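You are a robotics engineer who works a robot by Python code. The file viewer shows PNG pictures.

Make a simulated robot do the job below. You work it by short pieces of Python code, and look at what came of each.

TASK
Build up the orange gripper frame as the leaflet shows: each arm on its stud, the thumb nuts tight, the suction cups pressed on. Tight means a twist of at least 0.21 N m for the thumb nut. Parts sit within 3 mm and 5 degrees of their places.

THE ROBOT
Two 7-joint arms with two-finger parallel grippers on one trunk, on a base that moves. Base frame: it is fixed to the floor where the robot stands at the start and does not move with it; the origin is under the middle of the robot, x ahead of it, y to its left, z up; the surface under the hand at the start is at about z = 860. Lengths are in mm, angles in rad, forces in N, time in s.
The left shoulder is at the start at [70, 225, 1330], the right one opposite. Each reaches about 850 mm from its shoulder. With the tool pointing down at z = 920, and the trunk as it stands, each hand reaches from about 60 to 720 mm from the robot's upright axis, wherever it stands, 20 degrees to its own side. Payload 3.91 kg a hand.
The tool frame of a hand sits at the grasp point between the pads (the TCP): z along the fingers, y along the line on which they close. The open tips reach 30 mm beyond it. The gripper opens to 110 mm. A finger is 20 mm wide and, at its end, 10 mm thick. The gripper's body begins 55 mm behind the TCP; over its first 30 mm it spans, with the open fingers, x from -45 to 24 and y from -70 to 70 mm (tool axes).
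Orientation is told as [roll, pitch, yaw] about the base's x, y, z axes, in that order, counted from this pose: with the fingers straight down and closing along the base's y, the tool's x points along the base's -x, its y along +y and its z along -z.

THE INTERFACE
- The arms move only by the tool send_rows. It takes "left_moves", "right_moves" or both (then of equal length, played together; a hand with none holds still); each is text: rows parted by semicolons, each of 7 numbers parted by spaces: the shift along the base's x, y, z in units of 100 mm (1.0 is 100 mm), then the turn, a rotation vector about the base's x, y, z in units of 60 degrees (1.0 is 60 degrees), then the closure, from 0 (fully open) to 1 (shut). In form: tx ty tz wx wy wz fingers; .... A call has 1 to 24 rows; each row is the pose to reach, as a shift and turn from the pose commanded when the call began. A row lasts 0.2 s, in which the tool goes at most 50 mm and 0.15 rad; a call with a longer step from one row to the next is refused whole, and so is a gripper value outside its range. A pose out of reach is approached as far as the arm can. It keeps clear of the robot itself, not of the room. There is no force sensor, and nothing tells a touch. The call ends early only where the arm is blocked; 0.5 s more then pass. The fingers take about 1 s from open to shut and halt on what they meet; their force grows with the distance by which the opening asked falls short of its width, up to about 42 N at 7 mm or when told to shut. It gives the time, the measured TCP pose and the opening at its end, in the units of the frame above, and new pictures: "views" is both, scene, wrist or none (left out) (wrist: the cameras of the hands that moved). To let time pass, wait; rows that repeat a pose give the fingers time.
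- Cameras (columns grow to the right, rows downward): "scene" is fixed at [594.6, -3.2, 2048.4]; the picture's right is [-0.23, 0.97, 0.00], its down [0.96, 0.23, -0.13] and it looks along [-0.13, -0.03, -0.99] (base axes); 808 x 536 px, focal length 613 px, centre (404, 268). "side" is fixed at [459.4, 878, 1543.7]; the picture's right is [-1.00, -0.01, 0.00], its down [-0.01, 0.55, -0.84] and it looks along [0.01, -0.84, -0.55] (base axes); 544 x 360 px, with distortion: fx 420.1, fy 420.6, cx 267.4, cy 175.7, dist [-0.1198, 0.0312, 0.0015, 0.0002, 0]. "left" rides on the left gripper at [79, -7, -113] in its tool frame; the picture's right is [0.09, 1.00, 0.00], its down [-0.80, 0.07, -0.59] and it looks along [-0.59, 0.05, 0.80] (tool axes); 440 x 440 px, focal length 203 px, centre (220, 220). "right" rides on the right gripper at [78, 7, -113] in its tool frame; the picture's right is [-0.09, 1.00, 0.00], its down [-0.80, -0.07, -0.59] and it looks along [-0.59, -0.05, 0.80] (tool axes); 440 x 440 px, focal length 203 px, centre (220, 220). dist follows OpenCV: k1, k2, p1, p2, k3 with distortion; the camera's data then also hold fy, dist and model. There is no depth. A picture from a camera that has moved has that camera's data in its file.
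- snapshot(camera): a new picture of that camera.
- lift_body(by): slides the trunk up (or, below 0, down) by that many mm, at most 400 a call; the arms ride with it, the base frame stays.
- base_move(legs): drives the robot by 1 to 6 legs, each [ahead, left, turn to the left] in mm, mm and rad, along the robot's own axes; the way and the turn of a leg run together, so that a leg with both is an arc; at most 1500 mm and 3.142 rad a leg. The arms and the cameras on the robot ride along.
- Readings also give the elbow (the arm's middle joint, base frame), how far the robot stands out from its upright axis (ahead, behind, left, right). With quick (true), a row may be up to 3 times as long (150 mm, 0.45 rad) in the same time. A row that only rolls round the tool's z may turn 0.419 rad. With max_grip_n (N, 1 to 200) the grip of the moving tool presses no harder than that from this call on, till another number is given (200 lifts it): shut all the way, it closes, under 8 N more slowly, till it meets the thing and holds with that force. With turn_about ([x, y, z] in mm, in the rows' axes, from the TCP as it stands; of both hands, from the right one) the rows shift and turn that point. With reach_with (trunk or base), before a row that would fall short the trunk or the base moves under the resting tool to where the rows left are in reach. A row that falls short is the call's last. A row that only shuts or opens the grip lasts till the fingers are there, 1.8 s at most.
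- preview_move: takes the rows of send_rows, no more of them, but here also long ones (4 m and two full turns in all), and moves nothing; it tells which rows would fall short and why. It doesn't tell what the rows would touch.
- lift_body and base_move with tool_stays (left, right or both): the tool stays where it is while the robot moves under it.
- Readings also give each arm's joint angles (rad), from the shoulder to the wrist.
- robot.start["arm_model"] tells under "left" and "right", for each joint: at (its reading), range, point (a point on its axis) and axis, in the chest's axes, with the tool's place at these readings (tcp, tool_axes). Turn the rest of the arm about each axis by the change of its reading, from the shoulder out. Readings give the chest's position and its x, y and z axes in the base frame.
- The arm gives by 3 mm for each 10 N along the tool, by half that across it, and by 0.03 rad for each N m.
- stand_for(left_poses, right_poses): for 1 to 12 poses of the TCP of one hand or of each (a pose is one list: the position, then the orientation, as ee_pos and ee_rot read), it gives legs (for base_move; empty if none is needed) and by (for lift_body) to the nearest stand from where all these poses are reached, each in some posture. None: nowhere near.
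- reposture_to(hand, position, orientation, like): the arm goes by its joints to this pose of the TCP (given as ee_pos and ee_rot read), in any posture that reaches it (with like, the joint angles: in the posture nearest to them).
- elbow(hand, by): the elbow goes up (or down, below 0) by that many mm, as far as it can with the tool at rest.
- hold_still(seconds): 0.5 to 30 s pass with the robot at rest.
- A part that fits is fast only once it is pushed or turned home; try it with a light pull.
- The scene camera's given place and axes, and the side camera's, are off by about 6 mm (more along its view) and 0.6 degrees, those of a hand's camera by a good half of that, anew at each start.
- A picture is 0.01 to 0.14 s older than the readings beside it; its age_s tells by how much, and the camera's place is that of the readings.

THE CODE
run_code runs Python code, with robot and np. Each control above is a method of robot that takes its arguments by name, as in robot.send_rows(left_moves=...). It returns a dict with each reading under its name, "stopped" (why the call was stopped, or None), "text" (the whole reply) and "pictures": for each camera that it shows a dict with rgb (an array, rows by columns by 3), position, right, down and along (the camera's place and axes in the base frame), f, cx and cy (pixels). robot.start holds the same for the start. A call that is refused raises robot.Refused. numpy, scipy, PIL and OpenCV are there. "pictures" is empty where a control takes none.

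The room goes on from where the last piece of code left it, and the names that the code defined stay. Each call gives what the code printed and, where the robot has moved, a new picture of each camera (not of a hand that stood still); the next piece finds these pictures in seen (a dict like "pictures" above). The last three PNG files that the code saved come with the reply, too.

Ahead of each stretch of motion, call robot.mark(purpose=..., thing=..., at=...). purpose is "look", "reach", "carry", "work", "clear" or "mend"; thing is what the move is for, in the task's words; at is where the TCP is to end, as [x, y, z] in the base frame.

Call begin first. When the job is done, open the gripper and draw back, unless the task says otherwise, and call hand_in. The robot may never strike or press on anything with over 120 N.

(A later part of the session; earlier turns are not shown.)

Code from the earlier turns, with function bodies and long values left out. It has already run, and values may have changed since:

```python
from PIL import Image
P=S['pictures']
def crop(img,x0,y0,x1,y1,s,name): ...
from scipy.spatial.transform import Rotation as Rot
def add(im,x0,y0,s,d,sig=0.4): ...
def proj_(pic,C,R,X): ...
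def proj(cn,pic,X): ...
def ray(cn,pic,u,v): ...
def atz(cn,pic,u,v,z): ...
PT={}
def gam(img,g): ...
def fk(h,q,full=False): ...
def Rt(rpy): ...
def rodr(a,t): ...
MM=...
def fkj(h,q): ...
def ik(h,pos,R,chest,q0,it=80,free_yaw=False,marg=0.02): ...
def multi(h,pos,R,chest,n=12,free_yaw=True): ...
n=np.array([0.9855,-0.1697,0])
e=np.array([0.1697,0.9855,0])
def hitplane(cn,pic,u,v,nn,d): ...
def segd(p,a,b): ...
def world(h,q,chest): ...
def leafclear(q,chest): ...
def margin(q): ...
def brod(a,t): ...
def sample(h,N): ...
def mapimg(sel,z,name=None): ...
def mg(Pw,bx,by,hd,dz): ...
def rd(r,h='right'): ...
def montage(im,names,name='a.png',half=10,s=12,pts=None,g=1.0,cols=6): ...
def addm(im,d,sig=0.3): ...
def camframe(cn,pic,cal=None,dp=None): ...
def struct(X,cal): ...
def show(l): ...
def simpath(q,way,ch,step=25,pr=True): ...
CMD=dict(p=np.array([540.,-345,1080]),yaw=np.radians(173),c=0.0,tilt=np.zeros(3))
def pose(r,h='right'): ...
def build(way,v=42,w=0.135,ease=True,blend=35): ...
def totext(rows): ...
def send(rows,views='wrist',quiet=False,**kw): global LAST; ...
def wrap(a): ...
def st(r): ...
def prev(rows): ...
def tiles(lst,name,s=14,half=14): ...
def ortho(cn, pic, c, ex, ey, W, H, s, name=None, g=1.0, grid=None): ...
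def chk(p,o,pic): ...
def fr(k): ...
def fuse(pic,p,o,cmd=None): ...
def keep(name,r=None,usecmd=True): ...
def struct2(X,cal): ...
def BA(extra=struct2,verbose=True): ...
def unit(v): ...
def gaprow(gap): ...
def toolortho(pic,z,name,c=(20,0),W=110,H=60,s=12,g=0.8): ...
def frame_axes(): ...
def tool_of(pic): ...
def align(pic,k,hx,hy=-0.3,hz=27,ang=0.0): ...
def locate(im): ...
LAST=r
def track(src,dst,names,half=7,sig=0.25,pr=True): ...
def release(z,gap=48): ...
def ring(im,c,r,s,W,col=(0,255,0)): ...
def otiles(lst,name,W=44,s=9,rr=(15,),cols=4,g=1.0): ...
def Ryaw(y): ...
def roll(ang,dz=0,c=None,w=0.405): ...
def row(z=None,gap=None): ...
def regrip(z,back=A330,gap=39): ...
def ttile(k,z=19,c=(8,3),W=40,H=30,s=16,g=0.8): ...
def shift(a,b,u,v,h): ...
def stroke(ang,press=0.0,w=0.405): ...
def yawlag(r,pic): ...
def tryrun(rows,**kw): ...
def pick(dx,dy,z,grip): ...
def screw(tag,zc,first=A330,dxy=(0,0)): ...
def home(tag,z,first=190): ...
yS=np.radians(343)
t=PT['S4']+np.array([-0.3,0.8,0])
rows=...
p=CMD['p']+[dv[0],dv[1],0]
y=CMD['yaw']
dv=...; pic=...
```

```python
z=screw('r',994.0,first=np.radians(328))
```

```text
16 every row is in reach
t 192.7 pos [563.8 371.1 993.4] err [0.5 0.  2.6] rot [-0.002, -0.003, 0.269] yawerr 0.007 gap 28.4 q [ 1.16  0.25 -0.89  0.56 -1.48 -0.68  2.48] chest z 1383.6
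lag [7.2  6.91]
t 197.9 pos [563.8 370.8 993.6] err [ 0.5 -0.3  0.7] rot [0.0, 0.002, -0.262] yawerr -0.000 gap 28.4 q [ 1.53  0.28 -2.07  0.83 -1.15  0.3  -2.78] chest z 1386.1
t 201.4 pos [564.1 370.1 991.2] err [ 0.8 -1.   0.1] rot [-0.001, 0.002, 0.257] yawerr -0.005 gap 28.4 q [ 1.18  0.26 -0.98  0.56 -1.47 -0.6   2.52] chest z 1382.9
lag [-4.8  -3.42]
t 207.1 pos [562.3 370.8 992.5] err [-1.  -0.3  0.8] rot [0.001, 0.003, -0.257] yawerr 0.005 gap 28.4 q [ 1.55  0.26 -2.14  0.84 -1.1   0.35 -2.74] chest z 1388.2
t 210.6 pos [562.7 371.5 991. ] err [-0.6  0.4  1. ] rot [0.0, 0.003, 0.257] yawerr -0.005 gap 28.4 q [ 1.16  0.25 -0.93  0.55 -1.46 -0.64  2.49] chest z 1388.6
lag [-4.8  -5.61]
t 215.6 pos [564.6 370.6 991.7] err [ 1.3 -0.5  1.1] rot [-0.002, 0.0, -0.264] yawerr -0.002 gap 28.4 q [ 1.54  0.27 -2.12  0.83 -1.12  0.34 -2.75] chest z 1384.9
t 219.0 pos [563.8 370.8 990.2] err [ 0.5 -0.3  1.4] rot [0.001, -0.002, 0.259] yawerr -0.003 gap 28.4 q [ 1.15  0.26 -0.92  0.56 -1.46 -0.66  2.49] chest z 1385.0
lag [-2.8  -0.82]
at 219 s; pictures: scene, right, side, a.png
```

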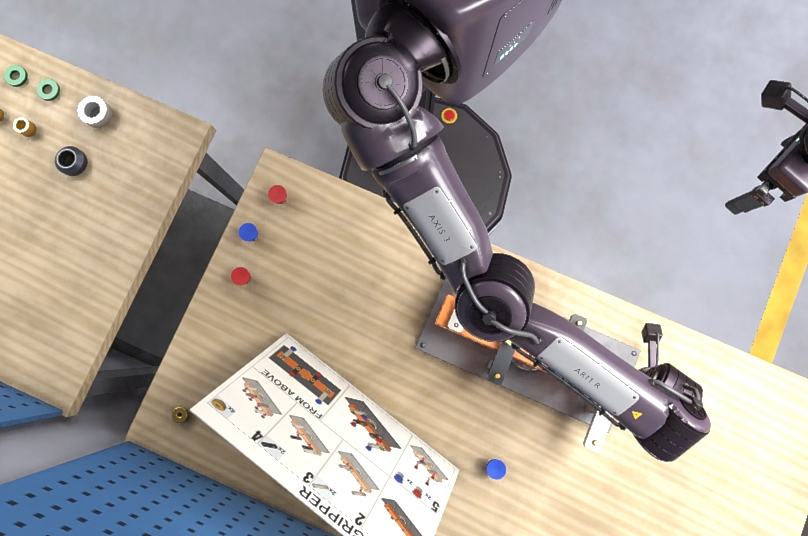

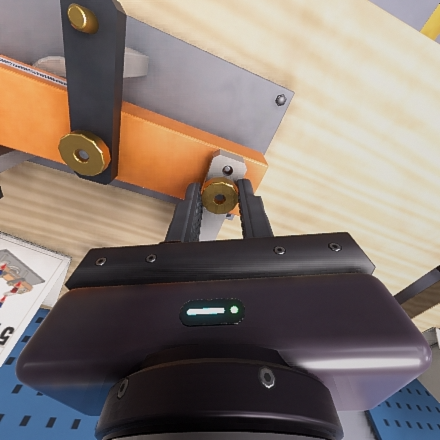

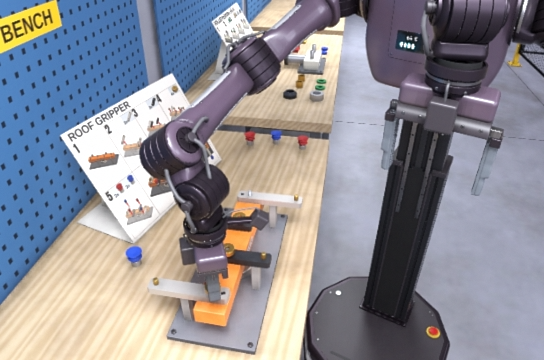

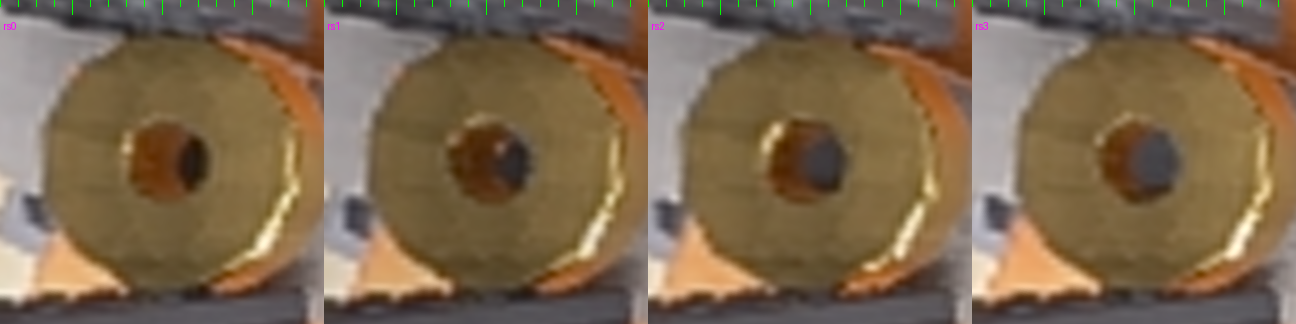

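```python
def home(tag,z,first=170):
    r=regrip(z); g0=r['right_finger_gap']; tot=0; a=first; slip=0
    while True:
        r=stroke(np.radians(a),press=0.02,w=0.36 if a>90 else 0.25); tot+=a; keep(tag+'h',usecmd=False); lag=yawlag(r,None); print(tot,'lag',lag*1000)
        if lag.mean()>0.009 or tot>=330: break
        if r['right_finger_gap']>g0+0.25 or lag.mean()>0.004: slip+=1
        a=min(10 if 0<slip<4 else 40,330-tot)
    Image.fromarray(ttile(tag+'h',c=(0,0),W=40,H=40,s=12,g=1.2)).save('a.png')
home('r',z)
```

```text
t 224.5 pos [563.9 370.6 989.1] err [ 0.6 -0.5 -0.3] rot [-0.001, -0.003, -0.261] yawerr 0.001 gap 28.4 q [ 1.54  0.27 -2.13  0.83 -1.11  0.34 -2.75] chest z 1386.5
t 227.2 pos [564.  369.7 989.5] err [ 0.7 -1.4  0.7] rot [0.003, -0.006, 3.051] yawerr -0.003 gap 28.9 q [ 1.3   0.28 -1.45  0.62 -1.39 -0.18 -0.13] chest z 1386.5
170 lag [-3.33 -1.94]
t 227.9 pos [563.6 369.6 989.4] err [ 0.3 -1.5  0.6] rot [0.003, 0.001, 2.891] yawerr 0.011 gap 28.6 q [ 1.29  0.28 -1.42  0.63 -1.39 -0.22  0.03] chest z 1386.5
180 lag [11.21 12.05]
at 228 s; pictures: scene, right, side, a.png
```

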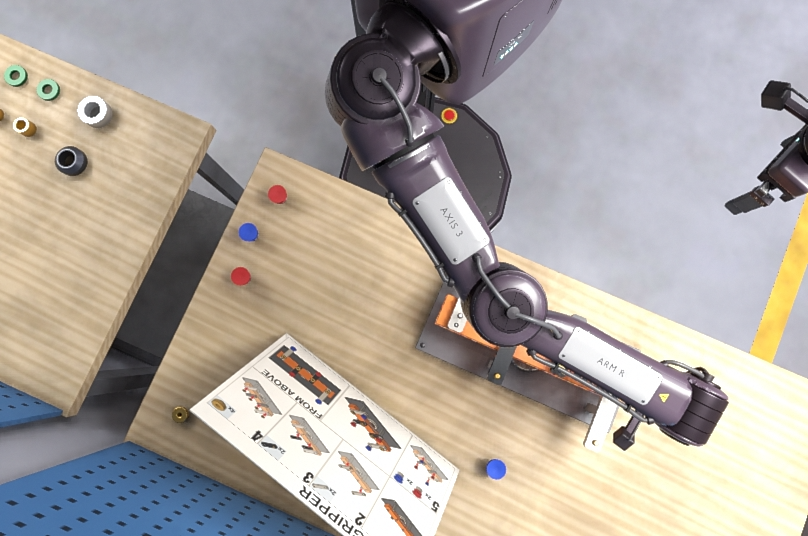

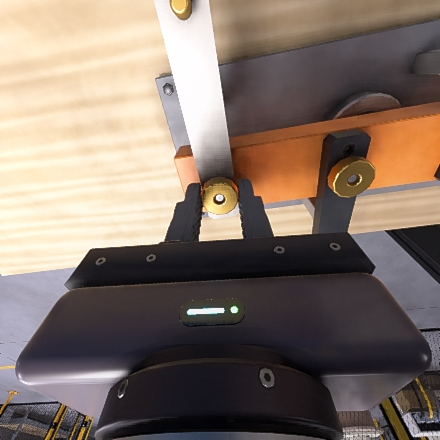

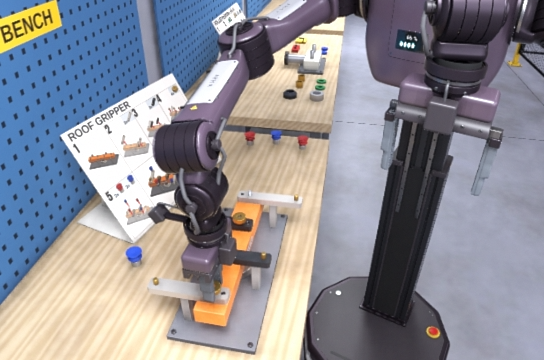

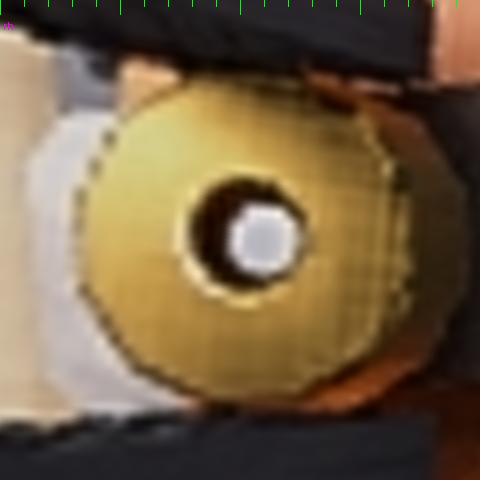

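```python
PT['N4']=atz('scene',P['scene'],160+99/5,170+1222/5,871.1); print(PT['N4'],PT['L2'],PT['L1'],np.degrees(CMD['yaw']))
print('pegboard n',[n@atz('scene',P['scene'],u_,v_,856.5) for u_,v_ in ((130,441),(328,535))],'N4 n,e',n@PT['N4'],e@PT['N4'])
print('neighbour pegboard end',atz('scene',P['scene'],62,412,856.5),e@atz('scene',P['scene'],62,412,856.5))
LE=np.r_[np.linspace(PT['L2'],PT['L1'],25),np.linspace(PT['L2'],PT['L2']+PT['L3']-PT['L1'],30)]
def clear_detail(q,ch):
    W,_=world('right',q,ch); return [round(min(segd(p,W[i],W[i+1]) for p in LE)) for i in (3,4,5,6)],[round(n@W[i]) for i in (4,5)]
N4=PT['N4']
for zc in (1385,1330,1300):
    ch=(np.array([82,-67.5,zc]),1.049); print('chest',zc)
    q=np.array([0.4,1.5,-2.0,0.8,0,0.6,1.2]); q,e_=ik('right',[N4[0],N4[1],890.5],Rt([0,0,np.radians(90)]),ch,q)
    for sgn in (1,-1):
        qq=q.copy()
        for k in range(13):
            if k%3==0: print('  ',qq,'e%.1f'%e_,clear_detail(qq,ch),world('right',qq,ch)[0][3].round())
            x,Rq,J,_=fkj('right',qq); nv=np.linalg.svd(J)[2][-1]; nv*=np.sign(nv[0])*sgn
            qq,e_=ik('right',[N4[0],N4[1],890.5],Rt([0,0,np.radians(90)]),ch,qq+0.12*nv)
im=Image.fromarray(ortho('scene',P['scene'],N4,[1,0,0],[0,-1,0],44,44,12)); im.save('a.png')
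```

```text
[ 815.1  -391.09  871.1 ] [ 757.37 -296.66 1120.94] [ 619.32 -236.05  862.11] 164.99999999999997
pegboard n [np.float64(955.7986377733714), np.float64(959.8416859744085)] N4 n,e 869.6510088102915 -247.09329646550273
neighbour pegboard end [ 867.71 -617.07  856.5 ] -460.8707050545155
chest 1385
   [ 0.2   1.34 -1.92  0.48  0.21  0.85  1.28] e0.0 ([73, 79, 118, 141], [813, 870]) [ 563. -256. 1298.]
   [ 0.21  1.32 -1.97  0.46  0.28  0.85  1.36] e0.0 ([77, 83, 118, 141], [813, 870]) [ 562. -256. 1295.]
   [ 0.2   1.34 -1.92  0.48  0.21  0.85  1.29] e0.0 ([73, 79, 118, 141], [813, 870]) [ 563. -256. 1298.]
   [ 0.21  1.32 -1.97  0.46  0.28  0.85  1.36] e0.0 ([77, 83, 118, 141], [813, 870]) [ 562. -256. 1295.]
   [ 0.2   1.34 -1.92  0.48  0.21  0.85  1.29] e0.0 ([73, 79, 118, 141], [813, 870]) [ 563. -256. 1298.]
   [ 0.2   1.34 -1.92  0.48  0.21  0.85  1.28] e0.0 ([73, 79, 118, 141], [813, 870]) [ 563. -256. 1298.]
   [ 0.15  1.35 -1.73  0.5  -0.01  0.86  1.08] e0.0 ([64, 69, 118, 141], [816, 870]) [ 563. -258. 1302.]
   [ 0.09  1.34 -1.52  0.47 -0.21  0.85  0.88] e0.0 ([55, 61, 118, 141], [821, 870]) [ 562. -258. 1298.]
   [ 0.07  1.3  -1.36  0.39 -0.42  0.85  0.66] e0.1 ([48, 56, 118, 141], [828, 870]) [ 559. -254. 1286.]
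   [ 0.07  1.31 -1.4   0.43 -0.35  0.85  0.74] e0.1 ([50, 57, 118, 141], [825, 870]) [ 560. -257. 1291.]
chest 1330
   [ 0.53  1.58 -1.95  0.77 -0.22  0.8   0.89] e0.0 ([60, 64, 118, 141], [823, 870]) [ 569. -271. 1313.]
   [ 0.78  1.58 -2.2   0.77 -0.23  0.8   0.88] e0.1 ([60, 64, 118, 141], [823, 870]) [ 569. -271. 1313.]
   [ 1.04  1.58 -2.45  0.77 -0.24  0.8   0.87] e0.2 ([59, 63, 118, 141], [823, 870]) [ 569. -272. 1312.]
   [ 1.15  1.58 -2.55  0.77 -0.25  0.79  0.86] e0.1 ([59, 63, 118, 141], [824, 870]) [ 569. -272. 1312.]
   [ 1.15  1.58 -2.55  0.77 -0.25  0.79  0.86] e0.1 ([59, 63, 118, 141], [824, 870]) [ 569. -272. 1312.]
   [ 0.53  1.58 -1.95  0.77 -0.22  0.8   0.89] e0.1 ([60, 64, 118, 141], [823, 870]) [ 569. -271. 1313.]
   [ 0.27  1.58 -1.7   0.77 -0.21  0.8   0.9 ] e0.1 ([60, 64, 118, 141], [823, 870]) [ 569. -271. 1313.]
   [ 0.01  1.58 -1.45  0.77 -0.2   0.8   0.91] e0.1 ([60, 64, 118, 141], [822, 870]) [ 570. -270. 1314.]
   [-0.25  1.58 -1.2   0.77 -0.18  0.8   0.92] e0.0 ([61, 65, 118, 141], [822, 870]) [ 570. -270. 1314.]
   [-0.51  1.58 -0.95  0.78 -0.17  0.8   0.94] e0.2 ([61, 65, 118, 141], [822, 870]) [ 570. -269. 1314.]
chest 1300
   [ 0.53  1.67 -1.82  0.84 -0.41  0.77  0.73] e0.1 ([57, 61, 118, 141], [828, 870]) [ 564. -281. 1307.]
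   [ 0.8   1.66 -2.01  0.82 -0.51  0.76  0.64] e0.0 ([56, 61, 118, 141], [832, 870]) [ 562. -284. 1302.]
   [ 1.07  1.66 -2.21  0.79 -0.61  0.74  0.55] e0.0 ([56, 62, 118, 141], [836, 870]) [ 560. -287. 1296.]
   [ 1.34  1.67 -2.41  0.75 -0.7   0.71  0.47] e0.0 ([56, 64, 118, 141], [841, 870]) [ 559. -289. 1290.]
   [ 1.53  1.67 -2.55  0.73 -0.76  0.69  0.4 ] e0.2 ([57, 66, 118, 141], [844, 869]) [ 558. -290. 1285.]
   [ 0.53  1.67 -1.82  0.84 -0.41  0.77  0.73] e0.2 ([57, 61, 118, 141], [828, 870]) [ 564. -281. 1307.]
   [ 0.26  1.67 -1.63  0.86 -0.3   0.79  0.83] e0.0 ([59, 63, 118, 141], [825, 870]) [ 566. -276. 1311.]
   [ 0.    1.68 -1.46  0.88 -0.17  0.8   0.94] e0.0 ([62, 65, 118, 141], [821, 870]) [ 570. -271. 1314.]
   [-0.26  1.69 -1.3   0.88 -0.02  0.8   1.06] e0.0 ([66, 70, 118, 141], [819, 870]) [ 573. -264. 1316.]
   [-0.52  1.7  -1.15  0.88  0.13  0.8   1.2 ] e0.0 ([71, 76, 118, 141], [817, 870]) [ 577. -258. 1315.]
at 228 s; pictures: a.png
```

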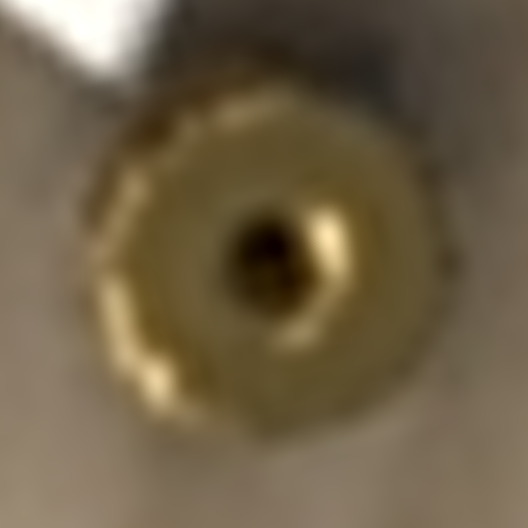

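```python
print(LAST['robot x, y, heading'],LAST['chest position'])
for sh in (170,220,260):
    ch=(np.array([82,-67.5,1385])-sh*e,1.049); print('shift',sh,ch[0])
    for q0 in ([0.4,1.5,-2.0,0.8,0,0.6,1.2],[0.9,1.4,-2.2,0.8,-0.4,0.6,1.2],[1.2,1.3,-2.2,0.8,-0.8,0.5,1.2]):
        q,e_=ik('right',[N4[0],N4[1],890.5],Rt([0,0,np.radians(90)]),ch,q0); print('  ',q,'e%.1f'%e_,clear_detail(q,ch),world('right',q,ch)[0][3].round())
    Pw=[[512,75,1010],[512,75,988],[405,93,1020],[600,162,1020],[475,284,1020],[363,-317,900],[448,-353,900],[448,-353,960],[535,-345,900]]
    print('  margins',mg(Pw,ch[0][0]-3,ch[0][1]-5,1.049,56))
```

```text
[78.9, -72.7, 1.049] [81.6, -64.2, 1386.5]
shift 170 [  53.15 -235.03 1385.  ]
   [ 0.83  1.3  -1.87  0.64 -0.68  0.59  0.72] e0.0 ([73, 73, 118, 141], [837, 870]) [ 560. -371. 1315.]
   [ 1.04  1.3  -2.24  0.72 -0.49  0.65  0.91] e0.0 ([73, 73, 118, 141], [830, 870]) [ 564. -368. 1328.]
   [ 1.05  1.3  -2.26  0.72 -0.49  0.65  0.92] e0.0 ([73, 73, 118, 141], [829, 870]) [ 564. -367. 1329.]
  margins [0.35 0.39 0.36 0.31 0.   0.24 0.38 0.21 0.55]
shift 220 [  44.67 -284.31 1385.  ]
   [ 0.9   1.2  -1.83  0.56 -0.8   0.55  0.67] e0.1 ([75, 75, 118, 141], [840, 870]) [ 555. -392. 1303.]
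   [ 1.1   1.22 -2.24  0.68 -0.57  0.64  0.92] e0.1 ([74, 74, 118, 141], [830, 870]) [ 560. -392. 1321.]
   [ 1.1   1.22 -2.25  0.68 -0.56  0.64  0.93] e0.0 ([74, 74, 118, 141], [830, 870]) [ 560. -391. 1322.]
  margins [0.32 0.33 0.29 0.04 0.   0.26 0.38 0.21 0.57]
shift 260 [  37.88 -323.73 1385.  ]
   [ 0.94  1.08 -1.83  0.43 -0.87  0.56  0.65] e0.1 ([74, 75, 118, 141], [840, 870]) [ 548. -399. 1289.]
   [ 1.11  1.13 -2.24  0.61 -0.62  0.65  0.94] e0.0 ([73, 73, 118, 141], [829, 870]) [ 554. -406. 1313.]
   [ 1.12  1.13 -2.26  0.61 -0.61  0.65  0.95] e0.0 ([74, 74, 118, 141], [828, 870]) [ 555. -406. 1314.]
  margins [0.36 0.34 0.36 0.   0.   0.29 0.4  0.24 0.61]
at 228 s; pictures: none, as the robot has not moved
```

```python
def scan(ch,pos,yaw,q0):
    q,e_=ik('right',pos,Rt([0,0,yaw]),ch,q0); out=[q]
    for sgn in (1,-1):
        qq=q.copy(); pv=None
        for k in range(22):
            x,Rq,J,_=fkj('right',qq); nv=np.linalg.svd(J)[2][-1]
            nv*= np.sign(nv[4])*sgn if pv is None else np.sign(nv@pv); pv=nv
            q2,e_=ik('right',pos,Rt([0,0,yaw]),ch,qq+0.12*nv)
            if e_>1 or np.linalg.norm(q2-qq)<0.03: break
            qq=q2; out.append(qq) if sgn>0 else out.insert(0,qq)
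    return out
for sh,zc in ((0,1385),(120,1385),(180,1385)):
    ch=(np.array([82,-67.5,zc])-sh*e,1.049); print('shift',sh)
    for q in scan(ch,[N4[0],N4[1],890.5],np.radians(90),[0.4,1.5,-2.0,0.8,0,0.6,1.2])[::3]: print('  ',q,clear_detail(q,ch),world('right',q,ch)[0][3].round(),world('right',q,ch)[0][4].round())
```

```text
shift 0
   [ 0.19  1.12 -1.43  0.05 -0.59  0.97  0.48] ([31, 49, 118, 141], [832, 870]) [ 550. -226. 1241.] [ 786. -336. 1123.]
   [ 0.11  1.24 -1.33  0.27 -0.55  0.87  0.53] ([42, 54, 118, 141], [833, 870]) [ 558. -245. 1271.] [ 786. -342. 1129.]
   [ 0.07  1.31 -1.41  0.43 -0.35  0.85  0.74] ([50, 57, 118, 141], [825, 870]) [ 560. -257. 1291.] [ 777. -349. 1130.]
   [ 0.11  1.35 -1.59  0.49 -0.14  0.85  0.95] ([58, 63, 118, 141], [819, 870]) [ 562. -259. 1300.] [ 769. -358. 1130.]
   [ 0.17  1.35 -1.8   0.5   0.06  0.86  1.15] ([67, 72, 118, 141], [815, 870]) [ 563. -257. 1301.] [ 764. -368. 1130.]
   [ 0.21  1.32 -1.97  0.46  0.28  0.85  1.36] ([77, 83, 118, 141], [813, 870]) [ 562. -256. 1295.] [ 760. -379. 1130.]
   [ 0.14  1.27 -2.05  0.34  0.49  0.85  1.58] ([86, 95, 118, 141], [814, 869]) [ 555. -258. 1279.] [ 758. -391. 1130.]
   [-0.01  1.17 -1.95  0.14  0.6   0.92  1.7 ] ([92, 101, 118, 141], [812, 869]) [ 538. -264. 1253.] [ 756. -399. 1126.]
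shift 120
   [ 0.58  1.07 -1.32  0.05 -1.03  0.58  0.14] ([60, 78, 118, 142], [857, 870]) [ 554. -287. 1255.] [ 810. -350. 1143.]
   [ 0.5   1.15 -1.15  0.2  -1.04  0.46  0.14] ([72, 85, 118, 141], [859, 869]) [ 556. -309. 1268.] [ 810. -358. 1148.]
   [ 0.43  1.25 -1.19  0.41 -0.94  0.49  0.31] ([73, 81, 118, 141], [853, 870]) [ 556. -333. 1286.] [ 804. -357. 1147.]
   [ 0.47  1.31 -1.39  0.54 -0.79  0.57  0.49] ([71, 74, 118, 141], [845, 870]) [ 558. -342. 1301.] [ 796. -356. 1144.]
   [ 0.59  1.34 -1.64  0.62 -0.66  0.62  0.65] ([69, 71, 118, 141], [838, 870]) [ 561. -344. 1313.] [ 789. -356. 1142.]
   [ 0.74  1.36 -1.91  0.68 -0.53  0.66  0.78] ([69, 70, 118, 141], [833, 870]) [ 564. -343. 1322.] [ 783. -358. 1140.]
   [ 0.9   1.37 -2.17  0.72 -0.41  0.68  0.9 ] ([70, 71, 118, 141], [828, 870]) [ 566. -339. 1329.] [ 778. -362. 1139.]
   [ 1.05  1.36 -2.43  0.74 -0.27  0.7   1.04] ([73, 74, 118, 141], [824, 870]) [ 569. -334. 1335.] [ 773. -367. 1138.]
shift 180
   [ 0.72  1.01 -1.37  0.05 -1.07  0.49  0.17] ([70, 83, 118, 142], [858, 870]) [ 549. -319. 1257.] [ 810. -356. 1147.]
   [ 0.66  1.09 -1.21  0.19 -1.08  0.36  0.16] ([81, 91, 118, 141], [861, 870]) [ 551. -341. 1268.] [ 811. -365. 1151.]
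   [ 0.62  1.18 -1.3   0.39 -1.    0.42  0.33] ([81, 86, 118, 141], [855, 870]) [ 553. -364. 1283.] [ 805. -362. 1149.]
   [ 0.69  1.24 -1.52  0.52 -0.87  0.5   0.51] ([77, 79, 118, 141], [847, 870]) [ 555. -374. 1297.] [ 798. -360. 1146.]
   [ 0.8   1.27 -1.78  0.61 -0.75  0.57  0.66] ([74, 74, 118, 141], [840, 870]) [ 558. -376. 1309.] [ 790. -359. 1144.]
   [ 0.94  1.29 -2.03  0.67 -0.62  0.61  0.8 ] ([73, 73, 118, 141], [834, 870]) [ 561. -375. 1320.] [ 784. -361. 1142.]
   [ 1.09  1.29 -2.29  0.72 -0.48  0.65  0.94] ([73, 73, 118, 141], [829, 870]) [ 564. -372. 1329.] [ 778. -364. 1140.]
   [ 1.21  1.27 -2.55  0.76 -0.33  0.68  1.09] ([77, 77, 118, 141], [825, 870]) [ 567. -366. 1336.] [ 773. -369. 1139.]
at 228 s; pictures: none, as the robot has not moved
```

```python
def Rfull(yaw,tau): return Rt([0,0,yaw])@rodr(np.array([0,1.,0]),tau)
print(Rfull(np.radians(62),np.radians(-12))[:,2],Rfull(np.radians(62),np.radians(-12))[:,0])
HANDPTS=np.array([[sx,sy,z_] for sx in(-45,24) for sy in(-66,66) for z_ in(-55,-85,-125)]+[[x_,sy,z_] for x_ in(60,105) for sy in(-15,28) for z_ in(-90,-140)],float)
def handclear(p,R):
    W=p+HANDPTS@R.T; return round(min(np.linalg.norm(W-l,axis=1).min() for l in LE)),round(956-(W@n).max()),round(W[:,2].min()),round((W@e).min())
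for tau in (-12,-16):
  for zc in (1385,1335):
    ch=(np.array([82,-67.5,zc]),1.049); R=Rfull(np.radians(62),np.radians(tau)); pos=np.array([N4[0],N4[1],871.1])-R[:,2]*19.5
    print(tau,zc,handclear(pos,R))
    for q0 in ([0.4,1.5,-2.0,0.8,0,0.6,1.6],[1.0,1.5,-2.3,0.8,-0.5,0.6,1.6],[0.1,1.4,-1.4,0.6,-0.4,0.8,1.2]):
        q,e_=ik('right',pos,R,ch,q0); print('  ',q,'e%.1f'%e_,clear_detail(q,ch))
```

```text
[ 0.1   0.18 -0.98] [-0.46 -0.86 -0.21]
-12 1385 (85, 15, 939, -381)
   [-0.22  1.15 -1.41  0.15  0.5   0.97  1.89] e0.1 ([123, 132, 145, 158], [791, 856])
   [-0.22  1.15 -1.41  0.15  0.5   0.97  1.89] e0.2 ([123, 132, 145, 158], [791, 856])
   [-0.34  1.29 -1.05  0.44  0.07  0.9   1.45] e0.1 ([104, 109, 145, 158], [799, 856])
-12 1335 (85, 15, 939, -381)
   [-0.21  1.37 -1.76  0.41  0.87  0.74  2.25] e0.1 ([134, 143, 145, 158], [805, 856])
   [-0.21  1.37 -1.77  0.39  0.89  0.73  2.27] e0.2 ([134, 144, 145, 158], [806, 856])
   [-0.58  1.48 -1.14  0.64  0.53  0.8   1.89] e0.0 ([124, 134, 145, 158], [799, 856])
-16 1385 (90, 17, 936, -389)
   [-0.27  1.13 -1.21  0.14  0.41  1.02  1.73] e0.1 ([129, 139, 156, 165], [785, 851])
   [-0.27  1.13 -1.21  0.14  0.41  1.02  1.73] e0.1 ([129, 139, 156, 165], [785, 851])
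   [-0.38  1.24 -0.97  0.36  0.14  0.95  1.47] e0.1 ([118, 125, 156, 165], [792, 851])
-16 1335 (90, 17, 936, -389)
   [-0.4   1.27 -1.46  0.24  0.92  0.82  2.26] e0.1 ([150, 156, 156, 165], [796, 851])
   [-0.4   1.27 -1.46  0.25  0.92  0.82  2.26] e0.1 ([150, 156, 156, 165], [796, 851])
   [-0.66  1.41 -1.05  0.55  0.63  0.82  1.94] e0.0 ([140, 150, 156, 165], [793, 852])
at 228 s; pictures: none, as the robot has not moved
```

```python
CMD['tau']=0.0
def build(way,v=42,w=0.135,ease=True,blend=35):
    K=[np.r_[CMD['p'],CMD['yaw'],CMD['c'],CMD['tau']]]
    for a in way:
        k=K[-1].copy(); k[:3]=a[:3]
        if len(a)>3 and a[3] is not None: k[3]=a[3]
        if len(a)>4 and a[4] is not None: k[4]=1-a[4]/110.
        if len(a)>5 and a[5] is not None: k[5]=a[5]
        K.append(k)
    K=np.array(K); pts=[K[0]]
    for i in range(1,len(K)-1):
        a,b=K[i-1]-K[i],K[i+1]-K[i]; la,lb=np.linalg.norm(a[:3])+1e-9,np.linalg.norm(b[:3])+1e-9
        d=min(blend,0.45*la,0.45*lb); A=K[i]+a*d/la; B=K[i]+b*d/lb
        for t in np.linspace(0,1,9): pts.append((1-t)**2*A+2*t*(1-t)*K[i]+t*t*B)
    pts.append(K[-1]); pts=np.array(pts); d=np.diff(pts,axis=0)
    s=np.r_[0,np.cumsum(np.maximum(np.maximum(np.linalg.norm(d[:,:3],axis=1)/v,np.hypot(d[:,3],d[:,5])/w),1e-6))]
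    L=s[-1]; N=max(2,int(np.ceil(L+1.4))); wt=np.ones(N); wt[0]=0.55; wt[-1]=0.35
    if N>3: wt[-2]=0.75
    u=np.cumsum(wt)/wt.sum()*L
    return np.array([np.interp(u,s,pts[:,j]) for j in range(6)]).T
def six(rows):
    rows=[np.r_[k,CMD['tau']] if len(k)==5 else np.array(k,float) for k in rows]; return np.array(rows)
def totext(rows):
    out=[]
    for k in six(rows):
        d=(k[:3]-CMD['p'])/100
        if abs(k[5]-CMD['tau'])<1e-9: w=np.array([0,0,k[3]-CMD['yaw']])
        else: w=Rot.from_matrix(Rfull(k[3],k[5])@Rfull(CMD['yaw'],CMD['tau']).T).as_rotvec()
        out.append('%.5f %.5f %.5f %.6f %.6f %.6f %.4f'%(*d,*(w/(np.pi/3)),np.clip(k[4],0,1)))
    return '; '.join(out)
def send(rows,views='wrist',quiet=False,**kw):
    global LAST
    rows=six(rows)
    for i in range(0,len(rows),24):
        ch=rows[i:i+24]
        r=robot.send_rows(right_moves=totext(ch),views=views,**kw); LAST=r
        CMD['p']=ch[-1,:3].copy(); CMD['yaw']=ch[-1,3]; CMD['c']=ch[-1,4]; CMD['tau']=ch[-1,5]
        if r['stopped']: print('STOPPED',r['text']); break
    if not quiet: st(r)
    return r
def shut(rows):
    k=rows[-1].copy(); k[4]=1; return np.vstack([rows,k])
def pick(dx,dy,z,grip):
    d=Ryaw(CMD['yaw'])@np.array([dx,dy,0]); p=CMD['p']+[d[0],d[1],0]
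    return tryrun(shut(build([(p[0],p[1],z)],v=22)),max_grip_n=grip)
def simrows(rows,zc=None,q=None,every=2):
    q=np.array(LAST['right_joint angles']) if q is None else q; ch=(np.array([82,-67.5,zc or LAST['chest position'][2]]),1.049)
    mid=MM['right']['rg'].mean(1); span=np.ptp(MM['right']['rg'],axis=1)/2
    for i,k in enumerate(six(rows)):
        x,Rq,J,_=fkj('right',q); g=-((q-mid)/span)**5/span; q=q+0.2*(np.eye(7)-np.linalg.pinv(J)@J)@g
        R=Rfull(k[3],k[5]); q,e_=ik('right',k[:3],R,ch,q)
        if i%every==0 or i==len(rows)-1: print(k[:3].round(),q,'e%.0f'%e_,clear_detail(q,ch)[0],handclear(k[:3],R))
    return q
TAU=np.radians(-12); p=CMD['p'].copy()
way=[(p[0],p[1],1018),(552,-50,1015,np.radians(118)),(570,-330,1012,np.radians(78),None,TAU/2),(690,-435,1000,np.radians(55),None,TAU),(N4[0]-14,N4[1]-16,985,np.radians(50))]
c0=CMD['c']; CMD['c']=1-48/110; rows=build(way,blend=18,v=46,w=0.14); CMD['c']=c0; print(len(rows)); q=simrows(rows)
```

```text
24
[ 563.  369. 1013.] [ 1.32  0.28 -1.42  0.62 -1.43 -0.2   0.05] e0 [435, 467, 460, 460] (353, 358, 1068, 392)
[ 561.  283. 1017.] [ 1.28  0.66 -1.45  1.25 -1.45 -0.19  0.47] e0 [349, 423, 416, 414] (309, 346, 1072, 304)
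[ 559.  195. 1017.] [ 1.22  0.95 -1.45  1.63 -1.42 -0.21  0.74] e0 [308, 389, 381, 380] (275, 337, 1072, 217)
[ 556.  107. 1016.] [ 1.17  1.24 -1.48  1.92 -1.35 -0.21  0.91] e0 [296, 357, 348, 347] (244, 331, 1071, 117)
[ 554.   19. 1015.] [ 1.11  1.54 -1.52  2.13 -1.23 -0.22  0.98] e0 [311, 324, 315, 301] (216, 328, 1070, 19)
[ 553.  -69. 1015.] [ 1.03  1.86 -1.6   2.26 -1.05 -0.21  0.95] e0 [305, 290, 279, 226] (169, 326, 1070, -77)
[ 559. -157. 1014.] [ 0.98  2.15 -1.74  2.26 -0.82 -0.11  0.84] e0 [273, 247, 221, 159] (132, 307, 1068, -172)
[ 565. -245. 1013.] [ 0.96  2.35 -1.9   2.16 -0.65  0.03  0.76] e0 [252, 211, 185, 120] (86, 287, 1066, -263)
[ 575. -331. 1012.] [ 0.97  2.45 -2.04  1.98 -0.54  0.2   0.76] e0 [254, 210, 186, 131] (80, 266, 1064, -349)
[ 639. -391. 1005.] [ 1.06  2.34 -2.1   1.64 -0.52  0.4   0.87] e0 [232, 193, 171, 134] (103, 187, 1055, -402)
[ 712. -429.  997.] [ 1.19  2.17 -2.17  1.27 -0.53  0.56  1.  ] e0 [210, 189, 167, 156] (94, 108, 1046, -427)
[ 786. -411.  987.] [ 1.3   1.94 -2.26  0.98 -0.54  0.66  1.11] e0 [162, 152, 136, 135] (59, 38, 1036, -393)
[ 801. -407.  985.] [ 1.34  1.88 -2.32  0.9  -0.53  0.7   1.14] e0 [154, 147, 134, 134] (55, 24, 1034, -387)
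at 228 s; pictures: none, as the robot has not moved
```

```python
robot.mark(purpose='clear',thing='thumb nut',at=[CMD['p'][0],CMD['p'][1],1018])
send([row(gap=48)],views='none')
robot.mark(purpose='reach',thing='thumb nut',at=[N4[0]-3,N4[1]-3,890])
way[-1]=(N4[0]-17,N4[1]-18,985,np.radians(50))
rows=build(way,blend=18,v=46,w=0.14)
r=tryrun(rows); pic=keep('t1'); print(pic['raw'])
print(clear_detail(np.array(r['right_joint angles']),(np.array([82,-67.5,1385]),1.049)))
otiles([('t1',N4)],'a.png',W=50,s=16,rr=(0.3,17),g=0.8)
```

```text
t 228.7 pos [563.8 369.5 989.2] err [ 0.5 -1.6  0.4] rot [0.004, 0.003, 2.882] yawerr 0.002 gap 47.6 q [ 1.29  0.28 -1.41  0.62 -1.39 -0.22  0.04] chest z 1386.5
24 every row is in reach
t 234.1 pos [ 797.2 -410.8  985.3] err [-0.9 -1.7  0.3] rot [-0.004, -0.208, 0.875] yawerr 0.002 gap 47.6 q [ 1.27  1.9  -2.27  0.95 -0.5   0.69  1.16] chest z 1386.6
[array([ 797.2, -410.8,  985.3]), array([ 796.96, -411.73,  986.73]), array([ 798.1 , -409.09,  985.  ])]
([159, 151, 136, 135], [799, 834])
at 234 s; pictures: scene, right, side, a.png
```

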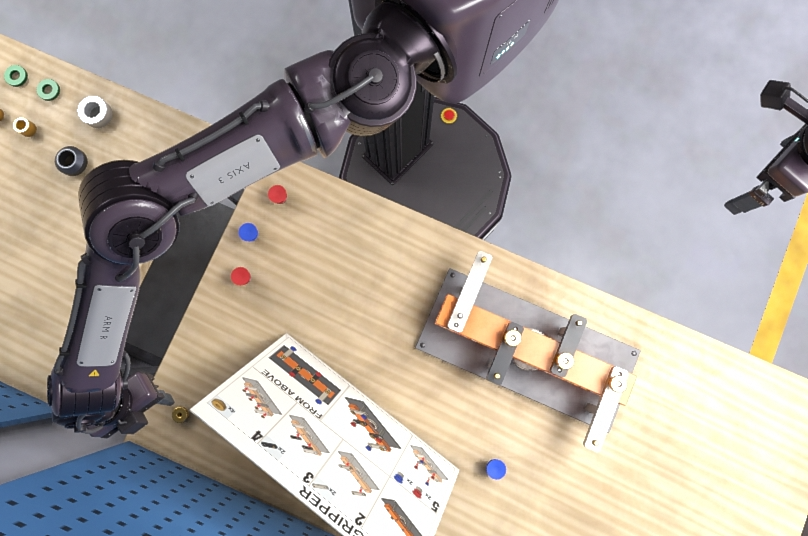

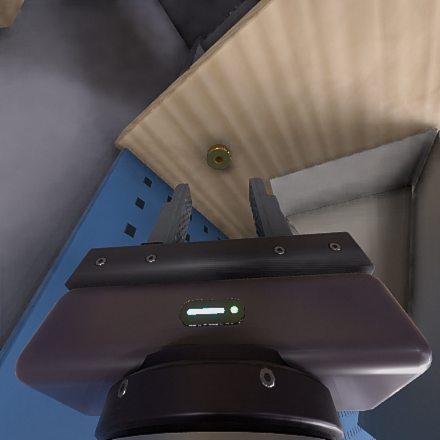

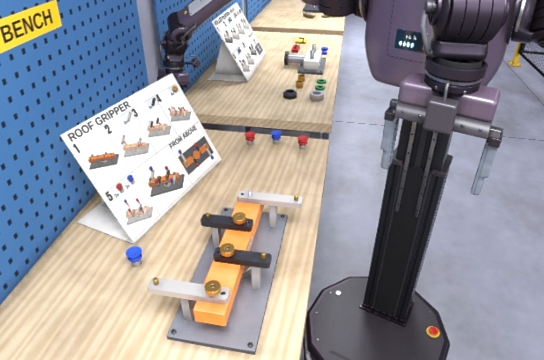

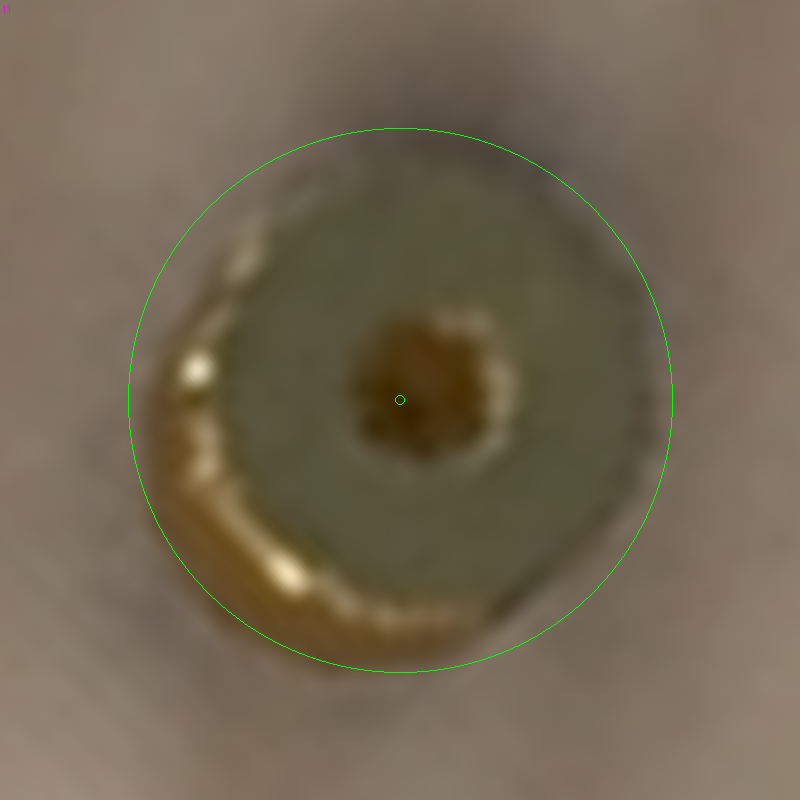

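```python
print([round(n@atz('right',pic,u_,v_,856.5),1) for u_,v_ in ((127,149),(170,187),(222,233))], atz('right',pic,270,181,859))
N4=N4+[1.5,0.8,0]; PT['N4']=N4
ch=(np.array([82,-67.5,1335]),1.049); print(clear_detail(np.array(LAST['right_joint angles']),ch),handclear(CMD['p']-[0,0,50],Rfull(CMD['yaw'],TAU)),handclear(CMD['p']-[0,0,25],Rfull(CMD['yaw'],TAU)))
r=robot.lift_body(by=-50); CMD['p'][2]-=50; LAST=r; st(r)
pic=keep('t2',usecmd=False); print(pic['raw'])
otiles([('t2',N4)],'a.png',W=50,s=16,rr=(0.3,17),g=0.8)
```

```text
[np.float64(957.3), np.float64(957.5), np.float64(958.1)] [ 796.13 -311.97  859.  ]
([128, 128, 142, 145], [799, 834]) (70, 27, 984, -389) (62, 27, 1009, -389)
t 235.4 pos [ 798.2 -411.6  936.2] err [ 0.1 -2.5  1.2] rot [-0.004, -0.208, 0.875] yawerr 0.002 gap 47.6 q [ 1.28  1.9  -2.28  0.94 -0.5   0.69  1.15] chest z 1336.6
[array([ 798.2, -411.6,  936.2]), array([ 796.46, -412.67,  936.6 ])]
at 235 s; pictures: scene, right, left, side, a.png
```

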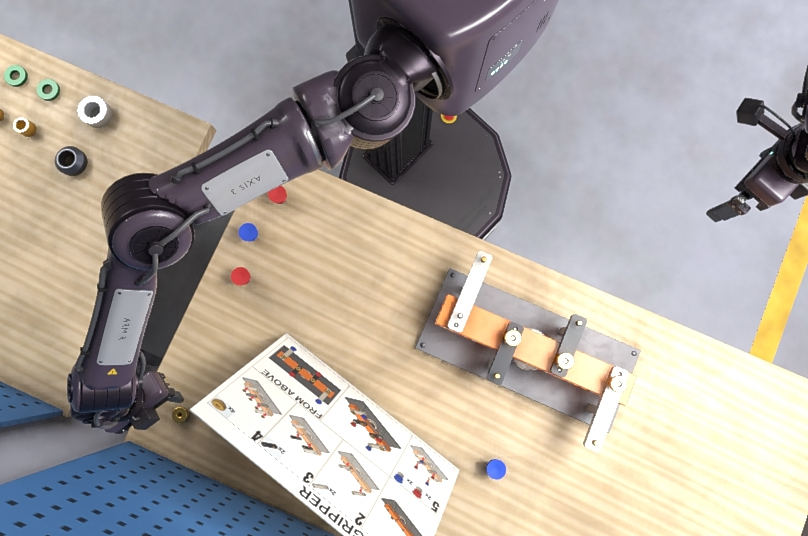

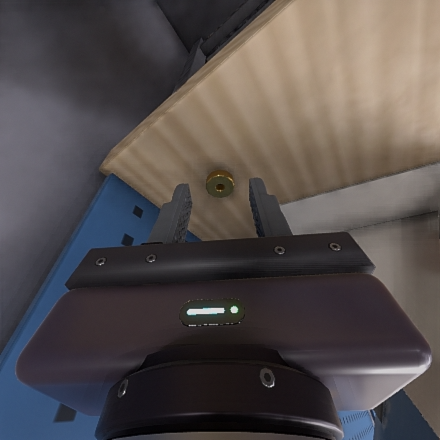

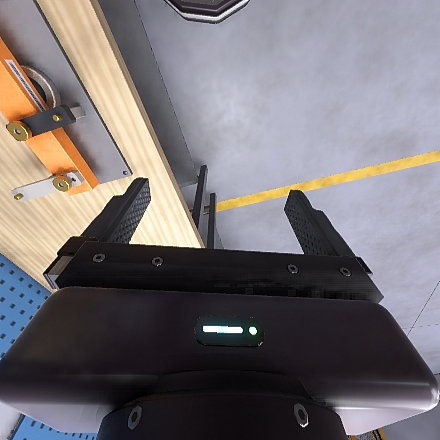

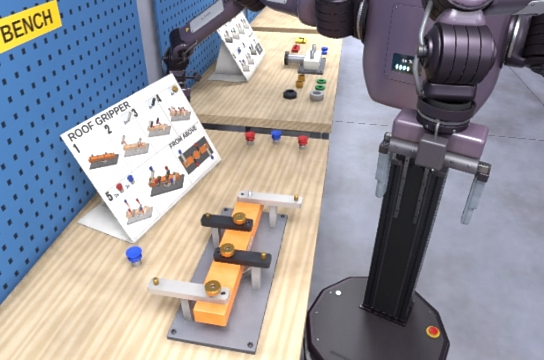

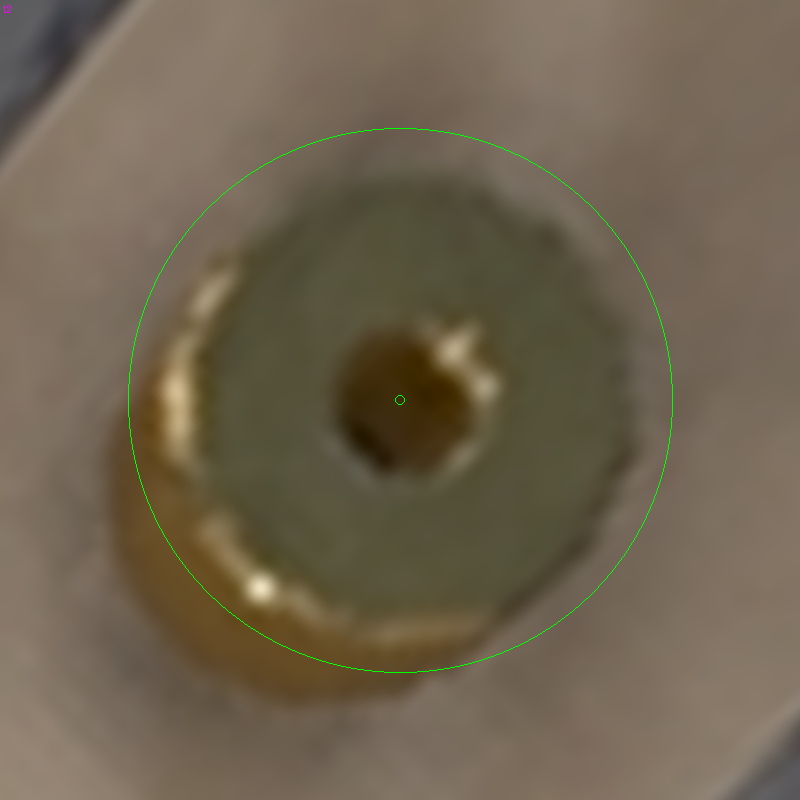

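```python
N4=N4+[0.3,-0.2,0]; yN=np.radians(37); R=Rfull(yN,TAU)
t=np.array([N4[0],N4[1],867.1])-24.3*R[:,2]-np.array([-0.4,-1.5,0.7]); a=t-18*R[:,2]
rows=shut(build([(a[0],a[1],a[2],yN),(t[0],t[1],t[2],yN)],v=20,w=0.12)); q=simrows(rows,every=2)
r=tryrun(rows,max_grip_n=28); pic=keep('t3',usecmd=False); print(pic['raw'])
otiles([('t3',N4)],'a.png',W=50,s=16,rr=(0.3,17),g=0.8)
```

```text
[ 801. -406.  929.] [ 1.35  1.88 -2.34  0.92 -0.49  0.68  1.22] e0 [119, 119, 139, 144] (69, 25, 978, -383)
[ 810. -395.  906.] [ 1.51  1.84 -2.51  0.89 -0.46  0.62  1.42] e0 [98, 98, 127, 141] (78, 20, 955, -358)
[ 813. -392.  890.] [ 0.82  1.59 -2.55  0.83  0.42  0.63  2.23] e0 [114, 117, 129, 146] (87, 18, 939, -355)
[ 813. -392.  890.] [ 0.79  1.59 -2.52  0.83  0.43  0.62  2.24] e0 [115, 117, 129, 146] (87, 18, 939, -355)
6 every row is in reach
t 237.9 pos [ 811.4 -396.7  892.4] err [-1.9 -4.7  2.2] rot [0.0, -0.205, 0.648] yawerr 0.002 gap 28.5 q [ 0.97  1.66 -2.55  0.88  0.26  0.66  2.06] chest z 1333.9
[array([ 811.4, -396.7,  892.4]), array([ 811.73, -396.01,  892.16])]
at 238 s; pictures: scene, right, side, a.png
```

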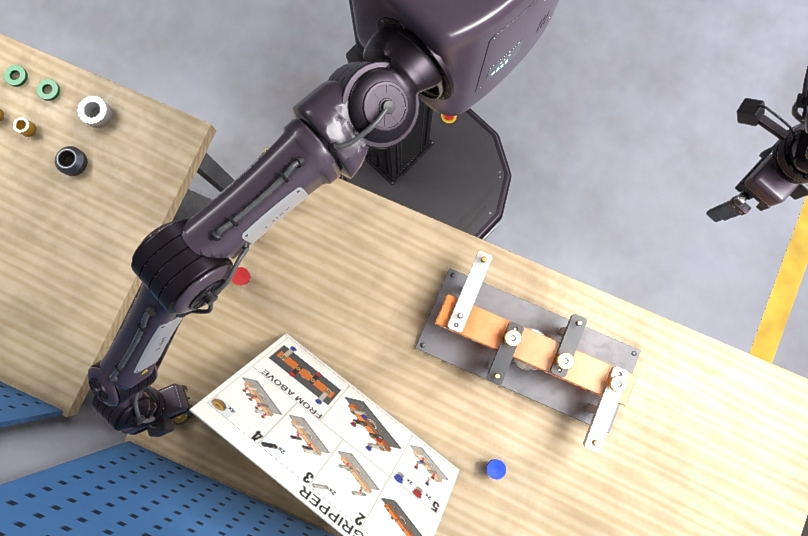

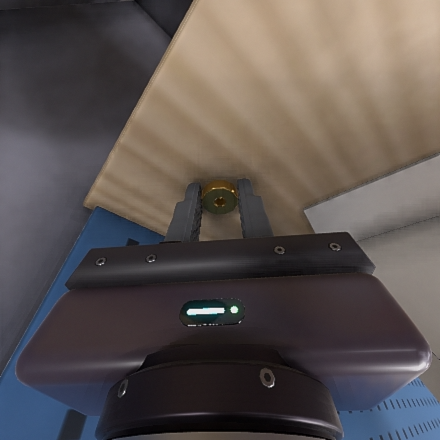

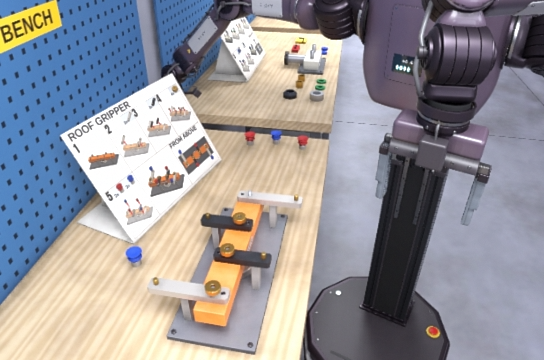

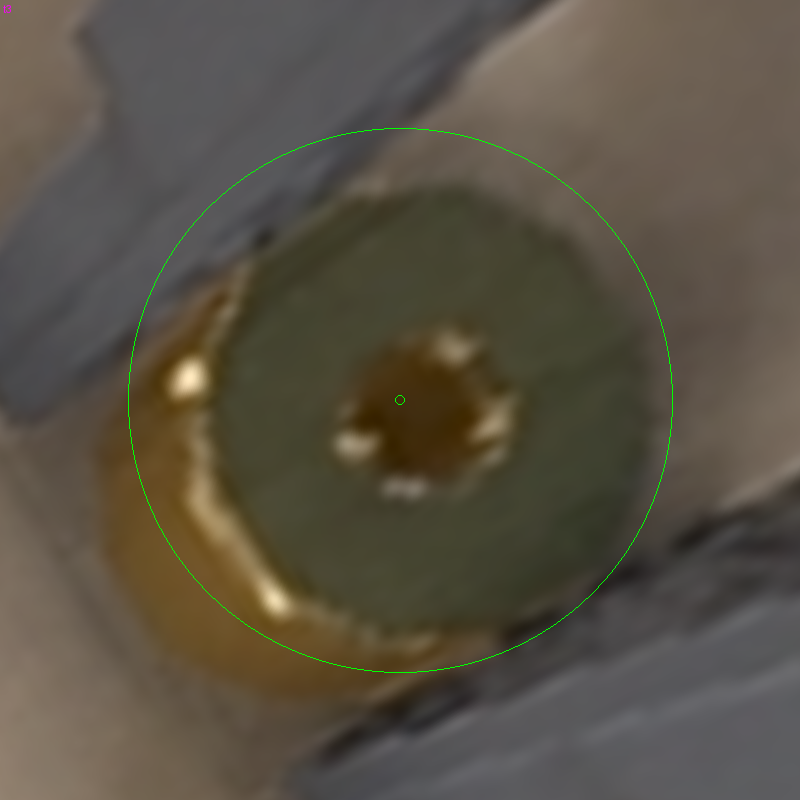

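```python
top=N4+[1.3,-0.9,0]; top[2]=871.1; ntop=pic['RT'].T@(top-pic['pT']); nax=pic['RT'].T@np.array([0,0,-1.]); print(ntop,nax)
yS=np.radians(113); R=Rfull(yS,TAU); t=np.r_[PT['S1'][:2],965.4+15+4.5]-R@ntop; print(t)
robot.mark(purpose='carry',thing='thumb nut',at=[t[0],t[1],t[2]-11])
r=robot.lift_body(by=50); CMD['p'][2]+=50; LAST=r; st(r)
way=[(792,-412,985,np.radians(45)),(690,-435,1002,np.radians(55)),(570,-330,1014,np.radians(72)),(t[0]+5,t[1]-35,1018,np.radians(110)),(t[0],t[1],t[2],yS)]
rows=build(way,blend=45,v=46,w=0.14); q=simrows(rows,every=2)
print(robot.preview_move(right_moves=totext(rows))['text'])
```

```text
[-3.8  -0.08 22.42] [ 0.2  -0.    0.98]
[ 515.55   67.61 1006.04]
t 239.1 pos [ 811.8 -395.3  940.1] err [-1.5 -3.3 -0.1] rot [-0.002, -0.209, 0.65] yawerr 0.004 gap 28.4 q [ 0.91  1.66 -2.5   0.89  0.28  0.64  2.08] chest z 1383.9
[ 803. -401.  961.] [ 0.79  1.73 -2.31  0.95  0.18  0.68  1.91] e0 [144, 133, 128, 129] (54, 25, 1010, -370)
[ 729. -426.  995.] [ 0.61  1.96 -2.19  1.26  0.22  0.63  1.63] e0 [211, 179, 158, 151] (82, 92, 1044, -419)
[ 648. -398. 1006.] [ 0.43  2.11 -2.12  1.62  0.28  0.49  1.41] e0 [248, 200, 176, 137] (116, 177, 1055, -412)
[ 583. -336. 1013.] [ 0.28  2.21 -2.01  1.94  0.28  0.32  1.2 ] e0 [269, 217, 190, 127] (83, 254, 1062, -364)
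[ 559. -249. 1015.] [ 0.18  2.26 -1.77  2.17  0.17  0.17  1.11] e0 [266, 218, 191, 126] (98, 297, 1064, -283)
[ 547. -160. 1016.] [ 0.14  2.24 -1.48  2.3  -0.03  0.04  1.12] e0 [276, 241, 219, 167] (127, 317, 1065, -199)
[ 535.  -70. 1017.] [ 0.14  2.11 -1.13  2.35 -0.32 -0.06  1.2 ] e0 [303, 286, 273, 235] (170, 339, 1066, -112)
[ 522.   20. 1018.] [ 0.1   1.81 -0.72  2.29 -0.74 -0.12  1.24] e0 [333, 327, 324, 313] (229, 363, 1067, -21)
[ 516.   68. 1006.] [ 0.11  1.48 -0.54  2.17 -1.06 -0.23  1.17] e0 [295, 342, 346, 348] (262, 375, 1055, 28)
every row is in reach
at 239 s; pictures: scene, right, left, side
```

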